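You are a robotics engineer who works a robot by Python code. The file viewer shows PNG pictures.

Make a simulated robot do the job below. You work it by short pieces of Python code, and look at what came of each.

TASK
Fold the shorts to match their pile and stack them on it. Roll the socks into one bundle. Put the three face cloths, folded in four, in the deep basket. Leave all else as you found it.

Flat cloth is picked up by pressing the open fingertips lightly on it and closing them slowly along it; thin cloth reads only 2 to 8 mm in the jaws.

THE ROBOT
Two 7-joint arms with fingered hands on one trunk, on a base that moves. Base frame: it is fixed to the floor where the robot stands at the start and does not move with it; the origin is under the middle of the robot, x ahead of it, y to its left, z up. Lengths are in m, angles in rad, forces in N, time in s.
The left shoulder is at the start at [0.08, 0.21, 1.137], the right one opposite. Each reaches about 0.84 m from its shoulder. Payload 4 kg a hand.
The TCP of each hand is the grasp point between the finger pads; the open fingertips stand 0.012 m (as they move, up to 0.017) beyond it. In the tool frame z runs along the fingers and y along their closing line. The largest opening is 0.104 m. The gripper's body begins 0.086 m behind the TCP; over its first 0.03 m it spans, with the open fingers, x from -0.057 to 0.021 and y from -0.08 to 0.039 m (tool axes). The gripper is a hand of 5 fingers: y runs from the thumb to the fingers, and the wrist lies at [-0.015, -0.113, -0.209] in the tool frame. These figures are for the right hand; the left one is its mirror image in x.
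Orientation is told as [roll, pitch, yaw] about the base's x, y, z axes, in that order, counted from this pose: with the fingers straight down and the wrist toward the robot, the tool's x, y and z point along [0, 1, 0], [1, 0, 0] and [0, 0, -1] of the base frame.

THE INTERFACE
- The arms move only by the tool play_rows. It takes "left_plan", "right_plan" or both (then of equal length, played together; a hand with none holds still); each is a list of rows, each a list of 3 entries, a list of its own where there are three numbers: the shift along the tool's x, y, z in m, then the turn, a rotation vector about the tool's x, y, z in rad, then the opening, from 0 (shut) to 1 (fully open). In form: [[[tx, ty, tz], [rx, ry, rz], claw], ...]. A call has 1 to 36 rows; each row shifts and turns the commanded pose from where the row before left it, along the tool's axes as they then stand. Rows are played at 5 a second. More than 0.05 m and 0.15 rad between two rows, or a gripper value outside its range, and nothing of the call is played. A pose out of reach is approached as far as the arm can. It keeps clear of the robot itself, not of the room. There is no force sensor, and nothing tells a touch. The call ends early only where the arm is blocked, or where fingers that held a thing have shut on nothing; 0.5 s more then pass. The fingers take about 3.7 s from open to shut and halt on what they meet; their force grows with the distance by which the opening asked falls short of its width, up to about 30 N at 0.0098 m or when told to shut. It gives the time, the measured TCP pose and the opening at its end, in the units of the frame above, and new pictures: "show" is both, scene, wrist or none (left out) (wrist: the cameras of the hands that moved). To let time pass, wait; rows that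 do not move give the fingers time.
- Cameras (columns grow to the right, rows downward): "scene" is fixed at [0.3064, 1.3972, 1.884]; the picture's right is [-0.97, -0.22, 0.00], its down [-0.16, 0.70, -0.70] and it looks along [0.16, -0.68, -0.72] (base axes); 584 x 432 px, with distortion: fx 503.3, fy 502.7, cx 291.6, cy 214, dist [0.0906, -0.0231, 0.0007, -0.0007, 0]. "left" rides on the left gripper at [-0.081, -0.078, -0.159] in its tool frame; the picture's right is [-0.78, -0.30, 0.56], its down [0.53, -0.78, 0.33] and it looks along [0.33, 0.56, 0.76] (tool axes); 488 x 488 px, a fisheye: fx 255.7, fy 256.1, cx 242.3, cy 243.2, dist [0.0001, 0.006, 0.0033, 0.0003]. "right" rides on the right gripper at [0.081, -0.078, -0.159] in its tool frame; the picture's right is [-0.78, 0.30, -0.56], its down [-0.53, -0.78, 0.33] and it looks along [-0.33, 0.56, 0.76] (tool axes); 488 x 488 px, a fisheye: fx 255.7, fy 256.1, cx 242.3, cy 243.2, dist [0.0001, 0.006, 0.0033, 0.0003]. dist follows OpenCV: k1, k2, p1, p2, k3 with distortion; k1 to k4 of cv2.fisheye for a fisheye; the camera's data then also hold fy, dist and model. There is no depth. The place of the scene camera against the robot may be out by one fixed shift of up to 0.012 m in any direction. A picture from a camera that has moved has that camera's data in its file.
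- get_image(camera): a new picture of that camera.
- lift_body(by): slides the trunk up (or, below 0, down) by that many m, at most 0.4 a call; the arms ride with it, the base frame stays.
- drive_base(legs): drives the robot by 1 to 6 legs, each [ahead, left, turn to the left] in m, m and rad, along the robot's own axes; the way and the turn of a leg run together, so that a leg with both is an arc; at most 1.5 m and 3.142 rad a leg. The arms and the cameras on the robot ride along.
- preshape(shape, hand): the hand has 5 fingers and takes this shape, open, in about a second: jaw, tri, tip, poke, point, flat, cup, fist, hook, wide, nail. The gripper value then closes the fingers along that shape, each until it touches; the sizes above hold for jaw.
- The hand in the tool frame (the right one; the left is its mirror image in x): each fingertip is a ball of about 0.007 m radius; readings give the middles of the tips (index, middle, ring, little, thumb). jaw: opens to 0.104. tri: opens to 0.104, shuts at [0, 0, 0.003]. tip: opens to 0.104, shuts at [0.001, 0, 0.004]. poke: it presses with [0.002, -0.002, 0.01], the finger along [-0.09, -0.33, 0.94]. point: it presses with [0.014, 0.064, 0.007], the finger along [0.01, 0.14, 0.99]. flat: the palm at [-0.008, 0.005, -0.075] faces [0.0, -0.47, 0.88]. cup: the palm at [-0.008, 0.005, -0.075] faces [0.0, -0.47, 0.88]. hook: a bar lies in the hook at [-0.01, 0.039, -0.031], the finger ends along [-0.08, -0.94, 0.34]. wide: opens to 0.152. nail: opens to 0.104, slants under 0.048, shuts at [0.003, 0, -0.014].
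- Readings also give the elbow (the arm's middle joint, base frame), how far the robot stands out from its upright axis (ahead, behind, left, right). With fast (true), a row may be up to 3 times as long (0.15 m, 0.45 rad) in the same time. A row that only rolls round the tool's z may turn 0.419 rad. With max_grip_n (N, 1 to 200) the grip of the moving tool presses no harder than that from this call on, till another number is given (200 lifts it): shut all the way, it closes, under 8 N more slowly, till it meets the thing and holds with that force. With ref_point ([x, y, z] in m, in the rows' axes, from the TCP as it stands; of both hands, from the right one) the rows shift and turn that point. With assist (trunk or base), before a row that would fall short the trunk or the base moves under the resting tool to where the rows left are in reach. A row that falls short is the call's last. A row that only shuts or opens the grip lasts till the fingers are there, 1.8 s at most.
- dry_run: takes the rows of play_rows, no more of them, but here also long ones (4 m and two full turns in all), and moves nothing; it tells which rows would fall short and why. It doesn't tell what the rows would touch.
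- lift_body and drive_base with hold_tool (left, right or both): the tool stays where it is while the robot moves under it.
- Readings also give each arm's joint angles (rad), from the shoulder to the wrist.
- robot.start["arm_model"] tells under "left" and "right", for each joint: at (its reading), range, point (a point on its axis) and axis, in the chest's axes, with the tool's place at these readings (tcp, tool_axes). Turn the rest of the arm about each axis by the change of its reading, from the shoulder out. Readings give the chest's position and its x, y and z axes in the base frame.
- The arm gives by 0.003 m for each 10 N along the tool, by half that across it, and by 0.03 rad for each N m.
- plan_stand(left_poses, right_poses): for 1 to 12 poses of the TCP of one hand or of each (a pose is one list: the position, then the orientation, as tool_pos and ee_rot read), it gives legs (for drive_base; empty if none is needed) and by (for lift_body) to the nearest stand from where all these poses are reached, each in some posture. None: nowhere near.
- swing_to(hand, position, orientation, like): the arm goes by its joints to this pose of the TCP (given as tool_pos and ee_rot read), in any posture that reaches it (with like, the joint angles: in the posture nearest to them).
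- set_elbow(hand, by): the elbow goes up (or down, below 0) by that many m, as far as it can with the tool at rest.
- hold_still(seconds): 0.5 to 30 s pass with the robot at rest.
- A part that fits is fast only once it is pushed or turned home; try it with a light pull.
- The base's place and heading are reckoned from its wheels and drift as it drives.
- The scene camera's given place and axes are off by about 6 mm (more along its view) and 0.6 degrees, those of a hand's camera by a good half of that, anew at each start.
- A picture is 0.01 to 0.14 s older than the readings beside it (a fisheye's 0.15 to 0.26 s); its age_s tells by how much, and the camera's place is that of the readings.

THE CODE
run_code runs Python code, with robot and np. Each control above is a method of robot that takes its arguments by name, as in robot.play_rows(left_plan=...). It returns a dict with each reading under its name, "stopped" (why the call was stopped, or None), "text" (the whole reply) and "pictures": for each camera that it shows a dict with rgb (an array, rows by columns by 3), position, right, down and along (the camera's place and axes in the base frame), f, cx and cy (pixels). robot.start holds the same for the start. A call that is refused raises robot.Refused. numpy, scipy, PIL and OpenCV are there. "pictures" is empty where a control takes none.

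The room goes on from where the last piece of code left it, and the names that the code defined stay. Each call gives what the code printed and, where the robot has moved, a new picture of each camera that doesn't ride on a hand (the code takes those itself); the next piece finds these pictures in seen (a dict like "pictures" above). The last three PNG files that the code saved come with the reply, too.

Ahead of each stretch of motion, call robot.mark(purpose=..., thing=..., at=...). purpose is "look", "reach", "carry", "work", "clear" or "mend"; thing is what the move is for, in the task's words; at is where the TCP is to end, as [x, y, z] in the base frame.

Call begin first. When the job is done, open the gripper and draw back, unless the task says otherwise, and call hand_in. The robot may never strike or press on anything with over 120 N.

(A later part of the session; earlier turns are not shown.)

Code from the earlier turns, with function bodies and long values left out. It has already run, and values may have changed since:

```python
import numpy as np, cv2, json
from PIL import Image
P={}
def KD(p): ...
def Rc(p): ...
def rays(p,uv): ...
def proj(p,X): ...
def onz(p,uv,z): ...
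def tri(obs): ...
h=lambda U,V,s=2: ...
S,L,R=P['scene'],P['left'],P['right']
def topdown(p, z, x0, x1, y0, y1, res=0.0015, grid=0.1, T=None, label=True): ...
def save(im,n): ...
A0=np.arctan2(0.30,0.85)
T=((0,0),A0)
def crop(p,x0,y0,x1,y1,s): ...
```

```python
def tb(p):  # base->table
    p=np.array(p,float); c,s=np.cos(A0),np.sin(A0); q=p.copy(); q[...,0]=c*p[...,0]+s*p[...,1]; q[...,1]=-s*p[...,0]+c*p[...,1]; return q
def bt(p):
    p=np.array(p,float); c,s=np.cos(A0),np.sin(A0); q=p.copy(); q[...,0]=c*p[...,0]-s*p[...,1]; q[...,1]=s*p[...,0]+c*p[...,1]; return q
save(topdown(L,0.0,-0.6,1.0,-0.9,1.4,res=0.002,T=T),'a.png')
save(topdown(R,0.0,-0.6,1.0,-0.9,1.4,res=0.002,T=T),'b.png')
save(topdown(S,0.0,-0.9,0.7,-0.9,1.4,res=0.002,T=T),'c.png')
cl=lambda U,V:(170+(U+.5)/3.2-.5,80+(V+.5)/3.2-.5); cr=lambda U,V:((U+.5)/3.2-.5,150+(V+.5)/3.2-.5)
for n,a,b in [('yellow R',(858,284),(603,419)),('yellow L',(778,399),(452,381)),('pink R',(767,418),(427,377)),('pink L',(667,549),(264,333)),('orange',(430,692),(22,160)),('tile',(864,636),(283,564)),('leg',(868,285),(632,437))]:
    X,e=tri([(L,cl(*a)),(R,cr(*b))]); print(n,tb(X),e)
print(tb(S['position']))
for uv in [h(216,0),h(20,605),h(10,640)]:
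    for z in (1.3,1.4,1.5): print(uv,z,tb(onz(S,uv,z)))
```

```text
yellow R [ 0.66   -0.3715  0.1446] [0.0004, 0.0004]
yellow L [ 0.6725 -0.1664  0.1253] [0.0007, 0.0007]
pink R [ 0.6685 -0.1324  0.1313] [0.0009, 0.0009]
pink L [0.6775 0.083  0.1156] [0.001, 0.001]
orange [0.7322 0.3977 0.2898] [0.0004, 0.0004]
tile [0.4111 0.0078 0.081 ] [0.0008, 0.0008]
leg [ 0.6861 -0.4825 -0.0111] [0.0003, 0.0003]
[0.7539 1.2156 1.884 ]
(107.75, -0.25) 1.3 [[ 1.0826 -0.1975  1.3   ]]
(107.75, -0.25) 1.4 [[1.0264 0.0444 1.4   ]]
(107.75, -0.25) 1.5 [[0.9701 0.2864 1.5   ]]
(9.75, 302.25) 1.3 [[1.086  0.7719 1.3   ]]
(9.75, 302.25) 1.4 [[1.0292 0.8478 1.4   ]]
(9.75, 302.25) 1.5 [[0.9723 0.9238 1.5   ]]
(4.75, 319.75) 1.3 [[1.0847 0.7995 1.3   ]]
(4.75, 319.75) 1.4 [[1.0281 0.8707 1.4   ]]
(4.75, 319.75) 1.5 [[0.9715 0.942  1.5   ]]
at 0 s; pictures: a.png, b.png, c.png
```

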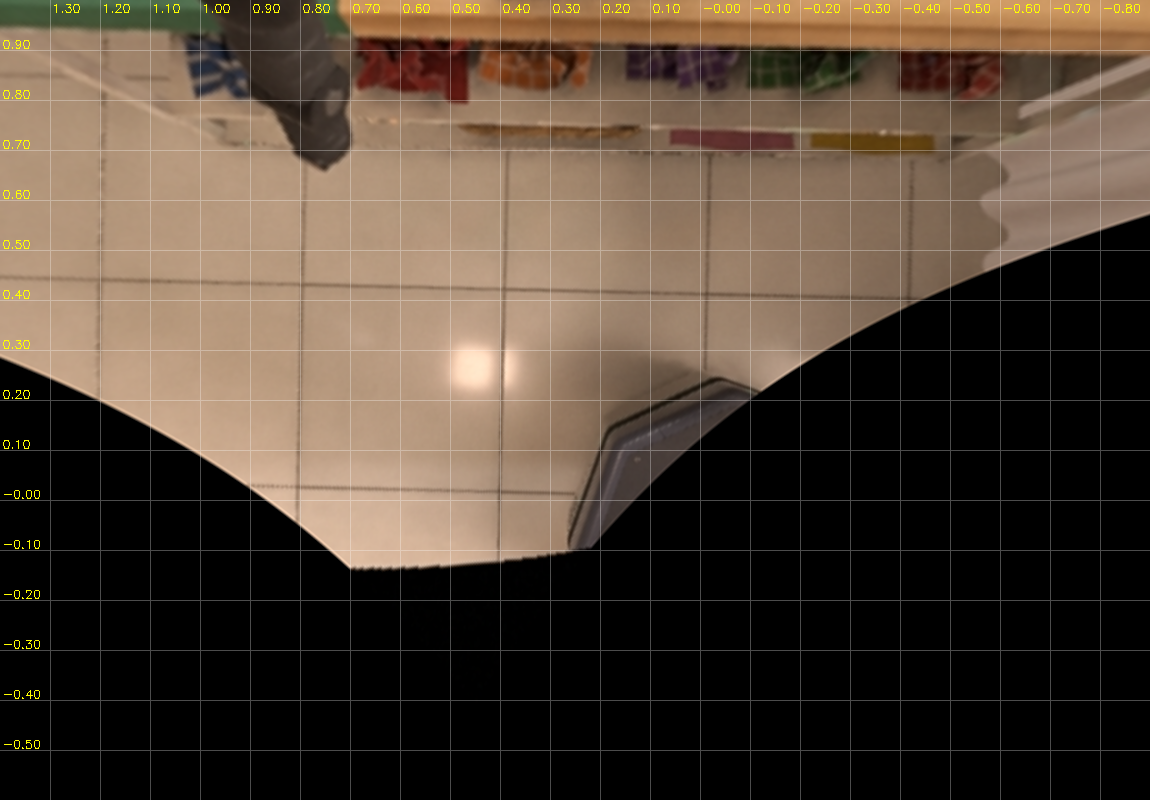

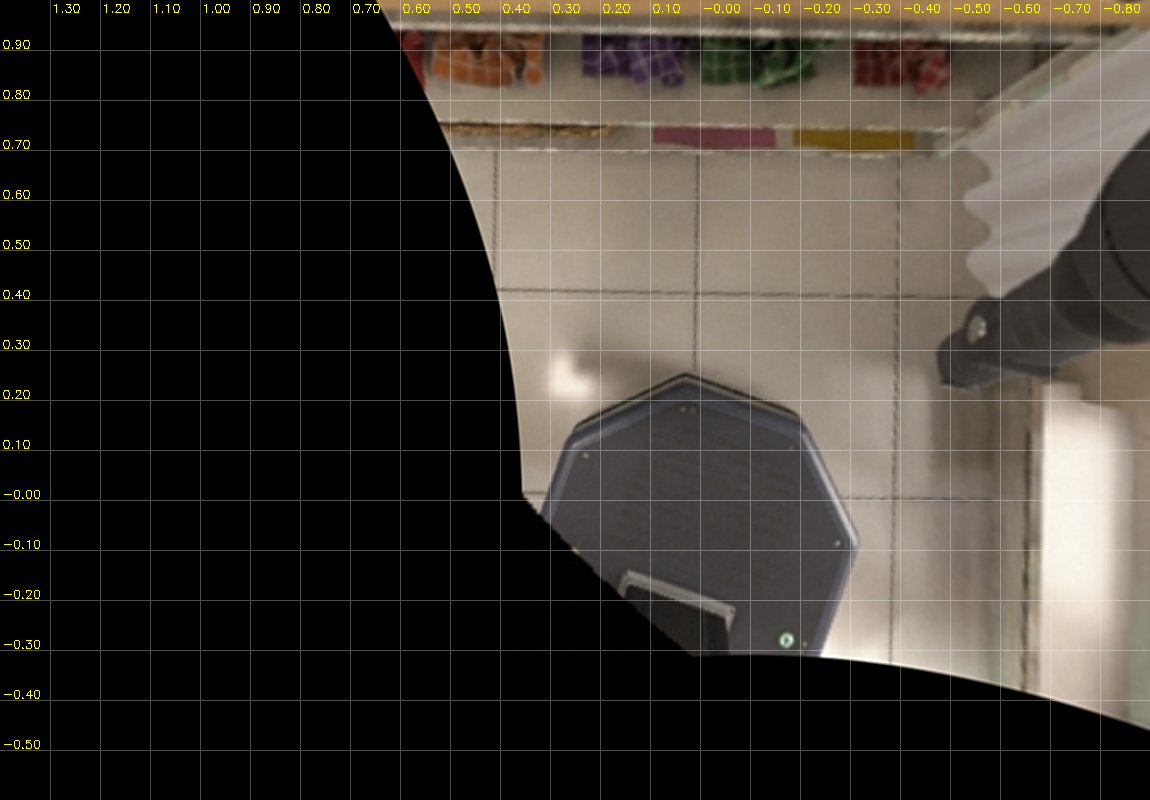

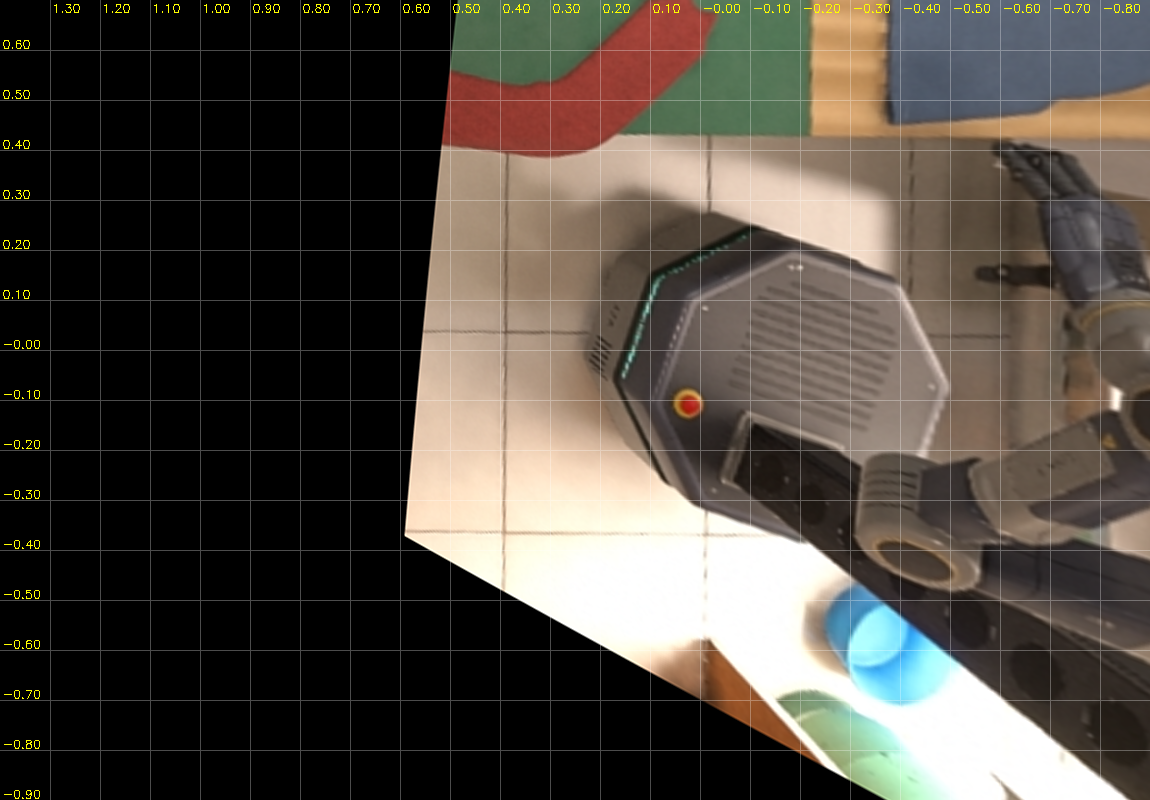

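```python
from scipy.spatial.transform import Rotation as Ro, Slerp
from scipy.optimize import least_squares
R0=np.array([[0,1,0],[1,0,0],[0,0,-1.]]).T   # columns: tool x,y,z at zero orientation
def rpy2R(e): return Ro.from_euler('xyz',e).as_matrix()@R0
def R2rpy(Rm): return Ro.from_matrix(Rm@R0.T).as_euler('xyz')
AM=robot.start['arm_model']
def fk(hand,q,full=False):
    m=AM[hand]; Rm=np.eye(3); t=np.zeros(3); pts=[]
    for i in range(7):
        a=np.array(m['axis'][i]); a/=np.linalg.norm(a); p=np.array(m['point'][i]); pts.append(Rm@p+t)
        Ri=Ro.from_rotvec(a*(q[i]-m['at'][i])).as_matrix(); t=t+Rm@(p-Ri@p); Rm=Rm@Ri
    pos=Rm@np.array(m['tcp'])+t; Rt=Rm@np.array(m['tool_axes']).T
    return (pos,Rt,np.array(pts)) if full else (pos,Rt)
ST=dict(robot.start)
def upd(r):
    for k,v in r.items():
        if k not in('pictures',): ST[k]=v
    return r
for hd in('left','right'):
    p,Rt,pts=fk(hd,ST[hd+'_joint angles'],True); C=np.array(ST['chest axes']).T
    print(hd,C@p+ST['chest position'],ST[hd+'_tool_pos'],R2rpy(C@Rt),C@pts[3]+ST['chest position'])
r=robot.dry_run(left_plan=[[[0,0.2,0.1],[0,0,0],1],[[0,0.3,0.0],[0,0,0],1]])
print(r.keys()); print(r['text'])
r=robot.dry_run(left_plan=[[[0,0.2,0.1],[0,0,0],1]])
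print(r['text'])
pose=lambda u,v,z,yaw=0,pitch=0:list(bt([u,v,z]))+[0,pitch,A0+yaw]
r=robot.plan_stand(left_poses=[pose(1.175,0.285,0.83),pose(0.62,0.285,0.86,0,-0.6)],right_poses=[pose(1.06,-0.145,0.83),pose(0.73,-0.145,0.86,0,-0.6)])
print(r)
```

```text
left [0.3618 0.4796 0.9725] [0.3631, 0.4817, 0.9712] [ 0.0025  0.0005 -0.0006] [0.0525 0.4501 0.958 ]
right [0.4239 0.0486 0.9735] [0.4256, 0.0505, 0.9732] [ 0.0003 -0.0002 -0.0002] [0.101  0.0372 0.9671]
dict_keys(['stopped', 'text', 'left hand would fall short', 'left fingertips at the last pose, as now bent (base frame)', 'pictures'])
left hand would fall short: row 2 (row 2: joint 4 at its end (1 is at the shoulder); short by 0.144 m and 0.0 rad; no clear posture reaches the last pose from here; it does with the base 0.2 m ahead and 0.0 to the left; with assist the robot looks for a place from which the rows are in reach)
left fingertips at the last pose, as now bent (base frame): [[0.92, 0.475, 0.869], [0.921, 0.492, 0.868], [0.922, 0.509, 0.872], [0.919, 0.524, 0.891], [0.803, 0.481, 0.87]]
every row is in reach
left fingertips at the last pose, as now bent (base frame): [[0.62, 0.475, 0.869], [0.621, 0.492, 0.868], [0.622, 0.509, 0.872], [0.619, 0.524, 0.891], [0.503, 0.481, 0.87]]
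{'stopped': None, 'text': 'legs: None\nby: None', 'legs': None, 'by': None, 'pictures': {}}
at 0 s; pictures: scene
```

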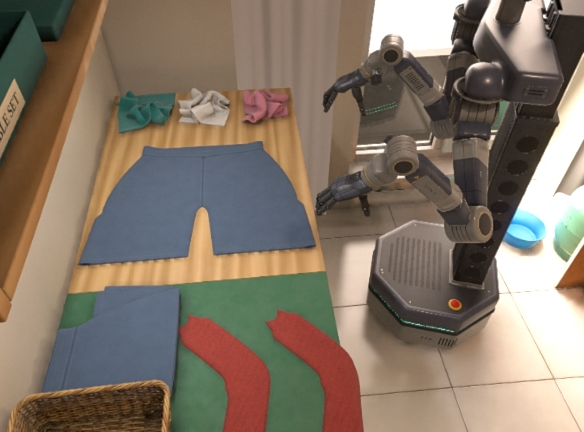

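```python
def _rot(a,t):
    K=np.array([[0,-a[2],a[1]],[a[2],0,-a[0]],[-a[1],a[0],0]]); return np.eye(3)+np.sin(t)*K+(1-np.cos(t))*K@K
_M={hd:dict(ax=[np.array(a)/np.linalg.norm(a) for a in AM[hd]['axis']],pt=[np.array(p) for p in AM[hd]['point']],at=np.array(AM[hd]['at']),rng=np.array(AM[hd]['range']),tcp=np.array(AM[hd]['tcp']),R=np.array(AM[hd]['tool_axes']).T) for hd in('left','right')}
def fkj(hd,q):
    m=_M[hd]; Rm=np.eye(3); t=np.zeros(3); pts=np.zeros((7,3)); ax=np.zeros((7,3))
    for i in range(7):
        p=m['pt'][i]; pts[i]=Rm@p+t; ax[i]=Rm@m['ax'][i]
        Ri=_rot(m['ax'][i],q[i]-m['at'][i]); t=t+Rm@(p-Ri@p); Rm=Rm@Ri
    pos=Rm@m['tcp']+t; Rt=Rm@m['R']
    J=np.vstack([np.cross(ax,pos-pts).T,ax.T]); return pos,Rt,pts,J
def ik(hd,p,Rt,q0,it=60,center=0.02):
    m=_M[hd]; q=np.array(q0,float); lo,hi=m['rng'][:,0]+0.03,m['rng'][:,1]-0.03
    for k in range(it):
        pos,Rq,pts,J=fkj(hd,q); e=np.r_[p-pos,Ro.from_matrix(Rt@Rq.T).as_rotvec()*0.3]; Jw=J.copy(); Jw[3:]*=0.3
        if np.linalg.norm(e)<3e-4 and k>6: break
        act=np.ones(7)
        for _ in range(2):
            Ja=Jw*act; Jp=Ja.T@np.linalg.inv(Ja@Ja.T+2e-4*np.eye(6)); x=(q-(lo+hi)/2)/((hi-lo)/2)
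            dq=Jp@e+(np.eye(7)-Jp@Ja)@(-center*5*x**5*act)*(k<6)
            bad=((q<=lo+1e-6)&(dq<0))|((q>=hi-1e-6)&(dq>0))
            if not bad.any(): break
            act[bad]=0
        n=np.abs(dq).max(); q=np.clip(q+dq*min(1,0.3/max(n,1e-9)),lo,hi)
    pos,Rq,pts,J=fkj(hd,q)
    return q,np.linalg.norm(p-pos),Ro.from_matrix(Rt@Rq.T).magnitude(),pts
def Rz(a): return Ro.from_euler('z',a).as_matrix()
def ori(yaw=0,pitch=0,roll=0): return rpy2R([roll,pitch,yaw])   # pitch<0: fingers forward
print(ori(0,-0.5)[:,2])
def sim_path(hd,stand,poses,q0=None,verbose=True):
    # stand=(u,v,heading,chest z) in table frame ; poses=[(pos,R)]
    q=np.array(ST[hd+'_joint angles'] if q0 is None else q0); C=Rz(stand[2]); o=np.array([stand[0],stand[1],stand[3]]); out=[]
    for p,Rt in poses:
        q,e,er,pts=ik(hd,C.T@(np.array(p)-o),C.T@Rt,q); out.append((e,er))
        if verbose: print(hd,np.round(p,3),'err %.3f %.2f'%(e,er),'q',np.round(q,2),'elbow',np.round(C@pts[3]+o,2))
    return out
for hd in('left','right'):
    d=[]
    q=np.array(_M[hd]['at']); q[3]=0.065; pts=fkj(hd,q)[2]; print(np.linalg.norm(pts[5]-pts[1]))
    q[3]=2.53; pts=fkj(hd,q)[2]; print(np.linalg.norm(pts[5]-pts[1]))
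stand=(0.37,0.10,-0.35,1.14)
sim_path('left',stand,[((u,0.285,z),ori(0,pt)) for u,z,pt in[(0.8,0.45+0.5,0),(1.175,0.83,0),(1.05,0.98,-0.2),(0.9,1.08,-0.4),(0.75,0.98,-0.5),(0.62,0.85,-0.6)]])
sim_path('right',stand,[((u,-0.145,z),ori(0,pt)) for u,z,pt in[(0.8,0.95,0),(1.06,0.83,0),(0.98,0.92,-0.2),(0.9,0.99,-0.4),(0.81,0.92,-0.5),(0.73,0.85,-0.6)]])
```

```text
[ 0.4794  0.     -0.8776]
0.5982943673901201
0.14253125600920488
0.5983003188719053
0.1424392486762583
left [0.8   0.285 0.95 ] err 0.000 0.00 q [ 1.5   0.84 -1.06  2.42  0.76 -1.94  0.64] elbow [0.59 0.47 0.93]
left [1.175 0.285 0.83 ] err 0.000 0.00 q [ 0.68  1.2  -0.99  0.64  0.75 -0.96  0.24] elbow [0.77 0.37 1.02]
left [1.05  0.285 0.98 ] err 0.000 0.00 q [ 1.09  1.12 -1.    1.62  0.63 -1.38  0.53] elbow [0.7  0.46 1.  ]
left [0.9   0.285 1.08 ] err 0.000 0.00 q [ 1.33  1.18 -0.84  2.26  0.77 -1.71  0.71] elbow [0.65 0.5  1.01]
left [0.75  0.285 0.98 ] err 0.058 0.14 q [ 1.83 -0.21 -0.38  2.54  1.01 -1.68 -0.7 ] elbow [0.5  0.19 0.85]
left [0.62  0.285 0.85 ] err 0.000 0.00 q [ 1.71 -1.02  0.61  2.28  1.72 -1.74 -1.83] elbow [0.47 0.01 1.  ]
right [ 0.8   -0.145  0.95 ] err 0.000 0.00 q [-1.03  1.05  1.05  1.89 -0.64 -1.73 -0.74] elbow [0.56 0.05 0.98]
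right [ 1.06  -0.145  0.83 ] err 0.000 0.00 q [-0.43  1.3   0.96  0.33 -0.76 -0.87 -0.25] elbow [ 0.65 -0.09  1.05]
right [ 0.98  -0.145  0.92 ] err 0.000 0.00 q [-0.83  1.13  1.07  1.27 -0.51 -1.16 -0.62] elbow [0.6  0.01 1.01]
right [ 0.9   -0.145  0.99 ] err 0.000 0.00 q [-1.02  1.06  1.11  1.79 -0.35 -1.32 -0.76] elbow [0.56 0.05 0.98]
right [ 0.81  -0.145  0.92 ] err 0.000 0.00 q [-1.4   0.63  1.49  2.12  0.06 -1.2  -0.76] elbow [0.44 0.04 0.9 ]
right [ 0.73  -0.145  0.85 ] err 0.000 0.00 q [-1.76  0.89  2.34  2.2   0.65 -1.12 -1.48] elbow [0.4  0.11 0.96]
at 0 s; pictures: none, as the robot has not moved
```

```python
import pickle,copy
# odometry frame -> table frame:  t = Rz(-TF['a']) @ (o - TF['o'])
TF=dict(a=A0,o=np.zeros(3))
def o2t(p): return (np.array(p,float)-TF['o'])@Rz(TF['a'])
def t2o(p): return np.array(p,float)@Rz(TF['a']).T+TF['o']
CAL={c:dict(r=np.zeros(3),t=np.zeros(3)) for c in('scene','left','right')}
LOG=[]
def tocam(raw,name,tf=None,cal=None):
    tf=tf or (dict(a=A0,o=np.zeros(3)) if name=='scene' else TF); cal=cal or CAL[name]
    p=dict(raw); Rm=Rc(raw); U,_,Vt=np.linalg.svd(Rm); Rm=U@Vt
    pos=np.array(raw['position'])+cal['t']@Rm; Rm=Ro.from_rotvec(cal['r']).as_matrix()@Rm
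    Z=Rz(tf['a']); p['position']=(pos-tf['o'])@Z; Rm=Rm@Z; p['right'],p['down'],p['along']=Rm
    p['raw']=raw; p['name']=name; return p
def snap(name):
    raw=robot.get_image(camera=name)['pictures'][name]; p=tocam(raw,name); p['id']=len(LOG)
    LOG.append(dict(name=name,raw=raw,st={k:copy.deepcopy(v) for k,v in ST.items() if k!='arm_model'},tf=copy.deepcopy(TF))); return p
for c in('scene','left','right'): LOG.append(dict(name=c,raw=P[c],st={k:copy.deepcopy(v) for k,v in ST.items() if k!='arm_model'},tf=copy.deepcopy(TF)))
def meas(hd): return o2t(ST[hd+'_tool_pos']),Rz(-TF['a'])@rpy2R(ST[hd+'_ee_rot'])
def basepose():
    x,y,t=ST['robot x, y, heading']; q=o2t([x,y,0]); return np.array([q[0],q[1],t-TF['a'],ST['chest position'][2]])
def status(hands=('left','right')):
    print('t',ST['time_s'],'stopped',ST['stopped'],'base',basepose())
    for hd in hands:
        p,Rm=meas(hd); print(' ',hd,p,'rpy',R2rpy(Rm).round(3),'gap',ST[hd+'_finger_gap'],'elbow',o2t(ST[hd+'_elbow']).round(2),'q',np.round(ST[hd+'_joint angles'],2))
def leg_to(u,v,th,frm=None):
    b=basepose() if frm is None else frm; d=np.array([u-b[0],v-b[1],0])@Rz(b[2]); dth=th-b[2]
    # way and turn run together (an arc): undo the arc's chord rotation
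    k=1 if abs(dth)<1e-6 else (dth/2)/np.sin(dth/2); d=k*(d@Rz(dth/2))
    return [float(d[0]),float(d[1]),float(dth)]
robot.mark(purpose='reach',thing='shorts',at=list(t2o([1.175,0.275,0.83])))
lg=leg_to(0.35,0.09,-0.28); print(lg)
r=upd(robot.drive_base(legs=[lg])); print(r['text']); status()
L1=snap('left');R1=snap('right');S1=snap('scene')
big=lambda p,s=2:cv2.resize(np.ascontiguousarray(p['rgb']),None,fx=s,fy=s,interpolation=cv2.INTER_CUBIC)
save(big(L1),'a.png');save(big(R1),'b.png')
```

```text
[0.3061061328505946, 0.19340213074052745, 0.06329261445404466]
time_s: 2.8
left_tool_pos: [0.6388, 0.6905, 0.9704]
left_ee_rot: [-0.002, 0.004, 0.051]
left_finger_gap: 0.1036
left_shape: jaw
left_fingertips: [[-0.0052, 0.0581, 0.0037], [0.0111, 0.0594, 0.0036], [0.027, 0.0602, -0.0005], [0.0431, 0.057, -0.0187], [0.0002, -0.0583, 0.0017]]
left_joint angles: [1.625, 0.983, -0.77, 1.831, 1.169, -1.749, -0.213]
left_elbow: [0.33, 0.643, 0.958]
right_tool_pos: [0.7227, 0.2631, 0.9728]
right_ee_rot: [-0.004, 0.002, 0.051]
right_finger_gap: 0.1036
right_shape: jaw
right_fingertips: [[0.0061, 0.058, 0.0029], [-0.0113, 0.0593, 0.0041], [-0.0279, 0.0589, 0.0002], [-0.0425, 0.0568, -0.0188], [0.0002, -0.0596, 0.0024]]
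right_joint angles: [-1.426, 1.018, 0.812, 1.812, -1.068, -1.693, 0.045]
right_elbow: [0.399, 0.233, 0.967]
trunk travel left (down, up): [-0.512, 0.328]
robot x, y, heading: [0.2992, 0.1924, 0.05]
stands out: [0.5, 0.27, 0.54, 0.29]
chest position: [0.3017, 0.1936, 1.1367]
chest axes: [[0.9987, 0.0507, -0.0021], [-0.0507, 0.9987, -0.0025], [0.002, 0.0026, 1.0]]
t 2.8 stopped None base [ 0.3462  0.0819 -0.2893  1.1367]
  left [0.8322 0.4385 0.9704] rpy [-0.002  0.004 -0.288] gap 0.1036 elbow [0.53 0.5  0.96] q [ 1.62  0.98 -0.77  1.83  1.17 -1.75 -0.21]
  right [0.7691 0.0076 0.9728] rpy [-0.004  0.002 -0.288] gap 0.1036 elbow [0.45 0.09 0.97] q [-1.43  1.02  0.81  1.81 -1.07 -1.69  0.04]
at 3 s; pictures: scene, a.png, b.png
```

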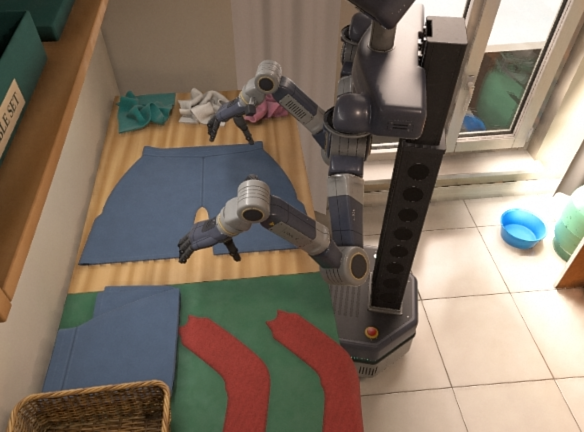

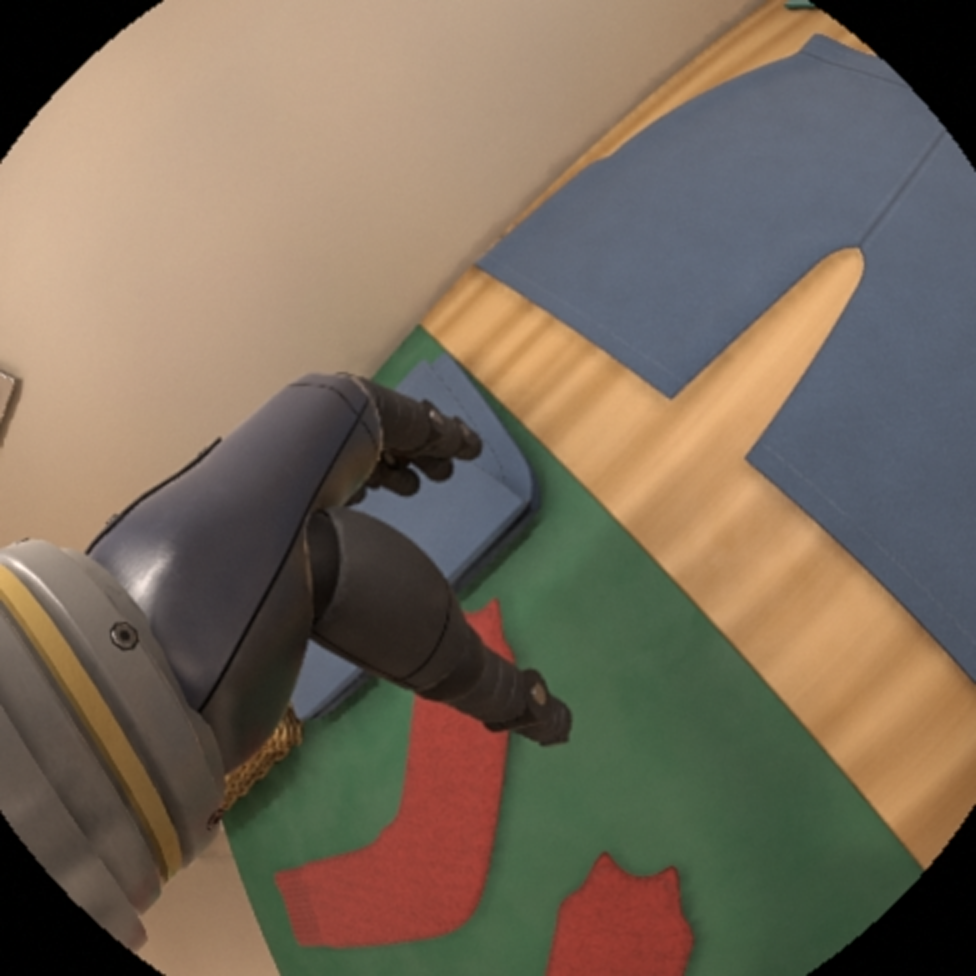

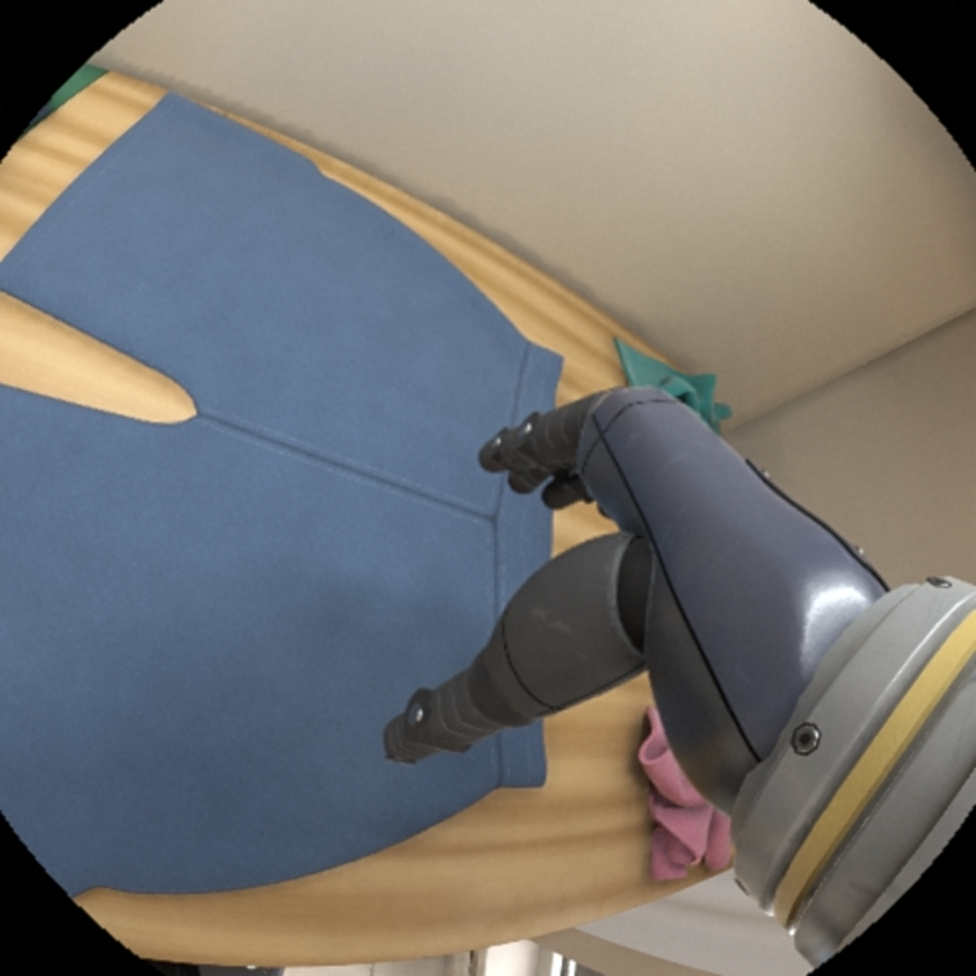

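```python
# LOG ids: 0 S0,1 L0,2 R0,3 L1,4 R1,5 S1
F={'crotch':{0:(404,414),1:(496,226),2:(226,100),3:(859,248),4:(197,413)},
'seam':{0:(407,314),1:(619,102),2:(417,180),4:(496,520)},
'wn':{0:(524,283),1:(788,91),2:(449,328),4:(546,786)},
'wf':{0:(288,293),1:(549,70),2:(474,128),3:(816,34),4:(564,358)},
'hno':{0:(631,492),1:(567,536)},
'hni':{0:(428,509),1:(401,367),3:(746,458)},
'hfi':{0:(376,513),1:(376,340),3:(673,399)},
'hfo':{0:(158,529),1:(315,281),3:(474,264),4:(170,92)},
'matn':{0:(651,542),1:(503,643)},
'matf':{0:(134,588),1:(283,325),3:(420,324),4:(110,70)},
'gc':{0:(237,266),1:(553,45),2:(526,140),4:(614,337)},
's1':{0:(379,631),3:(497,598)},'s2':{0:(557,620),3:(674,866)},'s3':{0:(533,646),3:(604,853)},
'wc':{0:(449,252),1:(733,42),2:(537,285)}}
F={k:{i:h(*uv) for i,uv in v.items()} for k,v in F.items()}
def tiles(items,half=10,s=7,cols=9):
    out=[]
    for lab,img,(u,v) in items:
        M=np.array([[1/s,0,u-half],[0,1/s,v-half]]); n=2*half*s+1
        t=cv2.warpAffine(np.ascontiguousarray(img),M,(n,n),flags=cv2.INTER_CUBIC|cv2.WARP_INVERSE_MAP); c=half*s
        for a,b in(((c-14,c),(c-5,c)),((c+5,c),(c+14,c)),((c,c-14),(c,c-5)),((c,c+5),(c,c+14))): cv2.line(t,a,b,(255,255,0),1)
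        t[c,c]=(255,0,0); cv2.putText(t,lab,(2,12),cv2.FONT_HERSHEY_SIMPLEX,0.4,(255,255,255),1); t[-1]=0;t[:,-1]=0; out.append(t)
    while len(out)%cols: out.append(np.zeros_like(out[0]))
    return np.vstack([np.hstack(out[i:i+cols]) for i in range(0,len(out),cols)])
save(tiles([(f'{k} {i}',LOG[i]['raw']['rgb'],uv) for k,v in F.items() for i,uv in v.items()]),'a.png')
def tips(hd,st=None,tf=None):
    st=st or ST; tf=tf or TF; Z=Rz(tf['a'])
    return (np.array(st[hd+'_tool_pos'])+np.array(st[hd+'_fingertips'])@rpy2R(st[hd+'_ee_rot']).T-tf['o'])@Z
it=[]
for i in range(6):
    e=LOG[i]; p=tocam(e['raw'],e['name'])
    for hd in('left','right'):
        if e['name'] in('scene',hd) and i not in(3,4):
            X=tips(hd,e['st'])
            for j in(0,1,4): it.append((f'{i} {hd} {j}',p['rgb'],proj(p,X[j])[0]))
save(tiles(it,half=16,s=6,cols=6),'b.png')
```

```text
at 3 s; pictures: a.png, b.png
```

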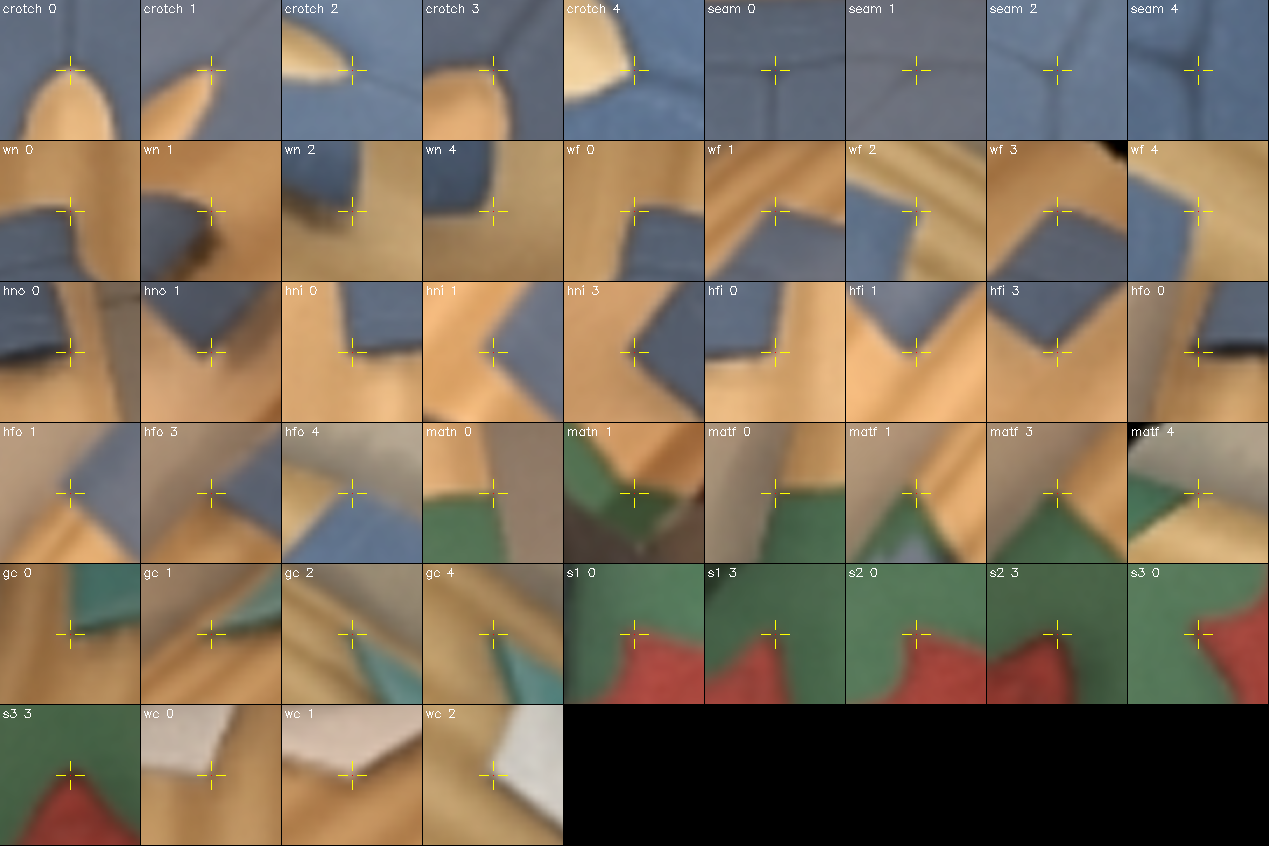

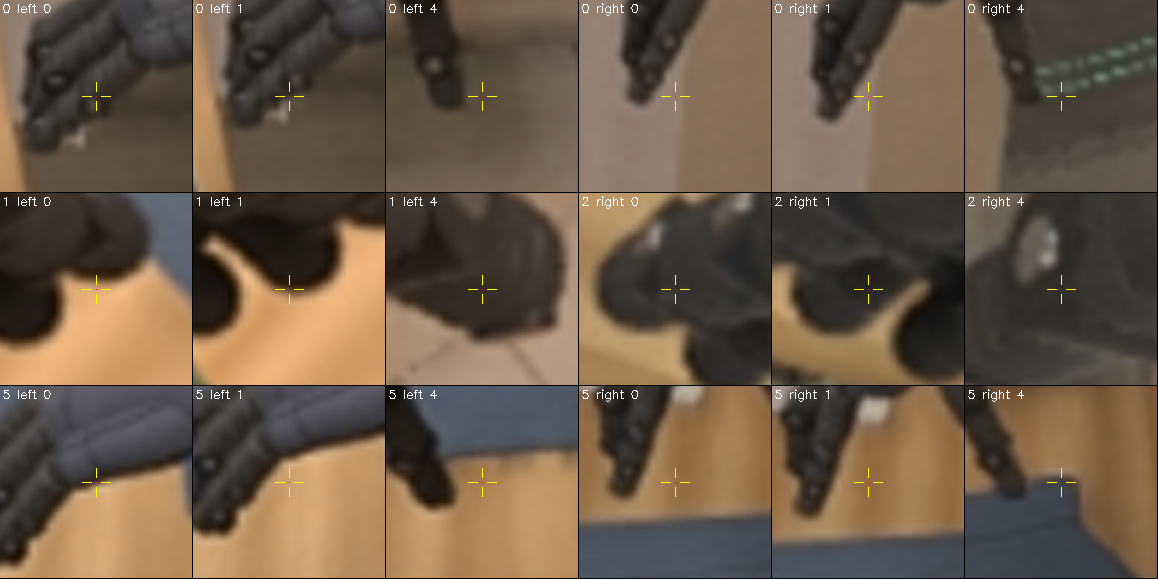

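```python
adj={('crotch',2):(-.3,0),('crotch',4):(-.3,0),('crotch',0):(0,-.3),('crotch',3):(.3,-.2),('seam',0):(0,-.2),('seam',2):(-.3,0),('seam',1):(-.3,.2),('seam',4):(-.3,0),('wn',0):(.3,-.3),('wn',1):(0,-.5),('wn',4):(-.7,0),('wf',0):(-.4,-.5),('wf',1):(0,-.4),('wf',3):(0,-.5),('hno',0):(-.4,-.8),('hno',1):(0,.4),('hni',0):(-.3,0),('hni',1):(-1,-.4),('hni',3):(-.7,-.5),('hfi',0):(0,.3),('hfi',3):(-.8,0),('hfi',1):(-.4,.3),('hfo',0):(.3,-1),('hfo',1):(-1,0),('hfo',4):(0,-.4),('matn',1):(0,-.5),('gc',0):(0,-.5),('gc',2):(.2,.2),('wc',0):(0,-.3),('wc',2):(0,-.5),('s1',0):(0,-.5),('s2',0):(0,-.5),('s2',3):(0,.5)}
for (k,i),d in adj.items(): F[k][i]=tuple(np.array(F[k][i])+d)
F['tile']={1:cl(864,636),2:cr(283,564)}
KNOWN=[]  # (log id, hand, tip, uv)
for i,hd,j,d in [(0,'left',4,(-5.7,-.2)),(0,'right',4,(-5.7,-.8)),(0,'right',0,(-6,-.7)),(5,'left',4,(-7.5,1.5)),(5,'right',4,(-8.2,.5)),(5,'right',0,(-8.7,.2)),(1,'left',0,(1,-9.5)),(1,'left',1,(.8,-6.8)),(2,'right',0,(-5,-1)),(2,'right',1,(-5,-.3))]:
    e=LOG[i]; p=tocam(e['raw'],e['name'],cal=dict(r=np.zeros(3),t=np.zeros(3))); KNOWN.append((i,hd,j,proj(p,tips(hd,e['st'])[j])[0]+d))
SEG={0:0,1:0,2:0,3:1,4:1,5:1}   # which stand each picture belongs to
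ZFIX={'tile':0.0}
def bundle(nseg,verbose=True,tf0=None):
    names=list(F); cams=['scene','left','right']
    def unpack(x):
        cal={c:dict(r=x[6*i:6*i+3],t=x[6*i+3:6*i+6]) for i,c in enumerate(cams)}
        tfs=[dict(a=A0,o=np.zeros(3))]+[dict(a=A0+x[18+3*s+2],o=np.r_[x[18+3*s:18+3*s+2],0]) for s in range(nseg-1)]
        return cal,tfs,x[18+3*(nseg-1):].reshape(-1,3)
    def cam(i,cal,tfs):
        e=LOG[i]; return tocam(e['raw'],e['name'],tf=tfs[0] if e['name']=='scene' else tfs[SEG[i]],cal=cal[e['name']])
    ids=sorted({i for v in F.values() for i in v}|{k[0] for k in KNOWN})
    def res(x):
        cal,tfs,X=unpack(x); C={i:cam(i,cal,tfs) for i in ids}; r=[]
        for n,Xk in zip(names,X):
            for i,uv in F[n].items(): r+=list((proj(C[i],Xk)[0]-uv)/0.6)
            if n in ZFIX: r.append((Xk[2]-ZFIX[n])/0.002)
        for i,hd,j,uv in KNOWN: r+=list((proj(C[i],tips(hd,LOG[i]['st'],tfs[SEG[i]])[j])[0]-uv)/(1.0 if LOG[i]['name']=='scene' else 2.0))
        for c in cams:
            k=1 if c=='scene' else 0.6; r+=list(cal[c]['r']/(0.0105*k))+list(cal[c]['t']/((0.009 if c=='scene' else 0.0036)))
        r+=list(x[18:18+3*(nseg-1)]/0.02); return np.array(r)
    X0=[tri([(tocam(LOG[i]['raw'],LOG[i]['name'],tf=None if LOG[i]['name']=='scene' else LOG[i]['tf']),uv) for i,uv in F[n].items()])[0] for n in names]
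    s=least_squares(res,np.r_[np.zeros(18+3*(nseg-1)),np.ravel(X0)],loss='soft_l1',f_scale=1.5,x_scale=0.01)
    cal,tfs,X=unpack(s.x); sd=np.sqrt(np.diag(np.linalg.inv(s.jac.T@s.jac)))[18+3*(nseg-1):].reshape(-1,3)
    if verbose:
        print('rms',np.sqrt(np.mean(s.fun**2)))
        for c in cams: print(c,np.degrees(cal[c]['r']).round(2),cal[c]['t'])
        print(tfs)
        for n,Xk,d in zip(names,X,sd): print(n,Xk,d,[float(np.linalg.norm(proj(cam(i,cal,tfs),Xk)[0]-uv).round(1)) for i,uv in F[n].items()])
    return cal,tfs,dict(zip(names,X))
cal,tfs,XF=bundle(2)
```

```text
rms 0.5298218793671304
scene [ 0.12 -0.68 -0.16] [-0.0003 -0.002   0.0003]
left [0.24 0.3  0.31] [-0.      0.0047  0.0007]
right [ 0.13 -0.46  0.24] [0.0022 0.0001 0.0049]
[{'a': np.float64(0.3392926144540447), 'o': array([0., 0., 0.])}, {'a': np.float64(0.3358517927073834), 'o': array([-0.0059, -0.0028,  0.    ])}]
crotch [0.8782 0.1314 0.8268] [0.0026 0.0019 0.0023] [0.5, 0.2, 0.4, 0.4, 0.1]
seam [ 0.8735 -0.0971  0.8292] [0.0029 0.0025 0.0029] [0.1, 0.5, 0.4, 0.2]
wn [ 0.6752 -0.1543  0.8323] [0.0021 0.0024 0.0026] [0.2, 0.5, 0.6, 0.2]
wf [ 1.0632 -0.1612  0.8393] [0.0042 0.0033 0.0031] [0.8, 0.4, 0.9, 0.2, 0.2]
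hno [0.5688 0.3226 0.8266] [0.0019 0.0014 0.0028] [0.6, 0.3]
hni [0.8491 0.3183 0.8244] [0.0025 0.0019 0.0025] [0.4, 0.1, 0.2]
hfi [0.917  0.3171 0.8252] [0.0028 0.0021 0.0027] [0.6, 1.0, 0.2]
hfo [1.1939 0.3127 0.8307] [0.004  0.0028 0.0027] [0.4, 0.4, 0.3, 0.1]
matn [0.5544 0.4081 0.8191] [0.0018 0.0017 0.0026] [0.5, 0.2]
matf [1.2121 0.3986 0.8196] [0.0041 0.0029 0.0027] [0.2, 0.7, 0.2, 0.4]
gc [ 1.1588 -0.2606  0.8277] [0.0048 0.0042 0.0038] [0.3, 0.7, 0.5, 1.1]
s1 [0.9102 0.5021 0.8228] [0.0029 0.0024 0.0027] [0.3, 0.2]
s2 [0.6929 0.5141 0.8226] [0.0024 0.0021 0.0029] [0.2, 0.1]
s3 [0.7251 0.5466 0.8196] [0.0025 0.0023 0.0028] [0.0, 0.0]
wc [ 0.8007 -0.2599  0.8289] [0.0033 0.0036 0.0033] [0.4, 0.6, 0.3]
tile [ 0.4141 -0.0071  0.    ] [0.0033 0.004  0.002 ] [0.3, 0.3]
at 3 s; pictures: none, as the robot has not moved
```

```python
dA=-0.016; A0+=dA; T=((0,0),A0)
for e in LOG: e['tf']['a']+=dA
cal,tfs,XF=bundle(2,verbose=False); CAL.update(cal); TF.update(tfs[1])
for k,v in XF.items(): print(k,v)
def getcam(i,tf=None):
    e=LOG[i]; p=tocam(e['raw'],e['name'],tf=None if e['name']=='scene' else (tf or e['tf'])); p['id']=i; return p
for i in(3,4): LOG[i]['tf']=copy.deepcopy(TF)
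for i in(1,2): LOG[i]['tf']=dict(a=A0,o=np.zeros(3))
LOG[5]['tf']=copy.deepcopy(TF)
ZT=0.82
save(topdown(getcam(0),0.824,0.5,1.3,-0.55,1.0,res=0.0012),'a.png')
save(topdown(getcam(3),0.824,0.5,1.3,-0.2,1.1,res=0.001),'b.png')
save(topdown(getcam(4),0.826,0.5,1.3,-0.55,0.5,res=0.001),'c.png')
status()
```

```text
crotch [0.8759 0.1455 0.8268]
seam [ 0.875  -0.0831  0.8292]
wn [ 0.6775 -0.1435  0.8323]
wf [ 1.0656 -0.1441  0.8393]
hno [0.5636 0.3316 0.8266]
hni [0.8439 0.3318 0.8244]
hfi [0.9118 0.3318 0.8252]
hfo [1.1887 0.3318 0.8307]
matn [0.5478 0.4169 0.8191]
matf [1.2056 0.4179 0.8196]
gc [ 1.1628 -0.242   0.8277]
s1 [0.902  0.5166 0.8228]
s2 [0.6846 0.5251 0.8226]
s3 [0.7162 0.5582 0.8196]
wc [ 0.8048 -0.2471  0.8289]
tile [ 0.4141 -0.0004  0.    ]
t 2.8 stopped None base [ 0.351   0.0894 -0.2699  1.1367]
  left [0.83   0.4554 0.9704] rpy [-0.002  0.004 -0.269] gap 0.1036 elbow [0.52 0.51 0.96] q [ 1.62  0.98 -0.77  1.83  1.17 -1.75 -0.21]
  right [0.7753 0.0233 0.9728] rpy [-0.004  0.002 -0.269] gap 0.1036 elbow [0.46 0.1  0.97] q [-1.43  1.02  0.81  1.81 -1.07 -1.69  0.04]
at 3 s; pictures: a.png, b.png, c.png
```

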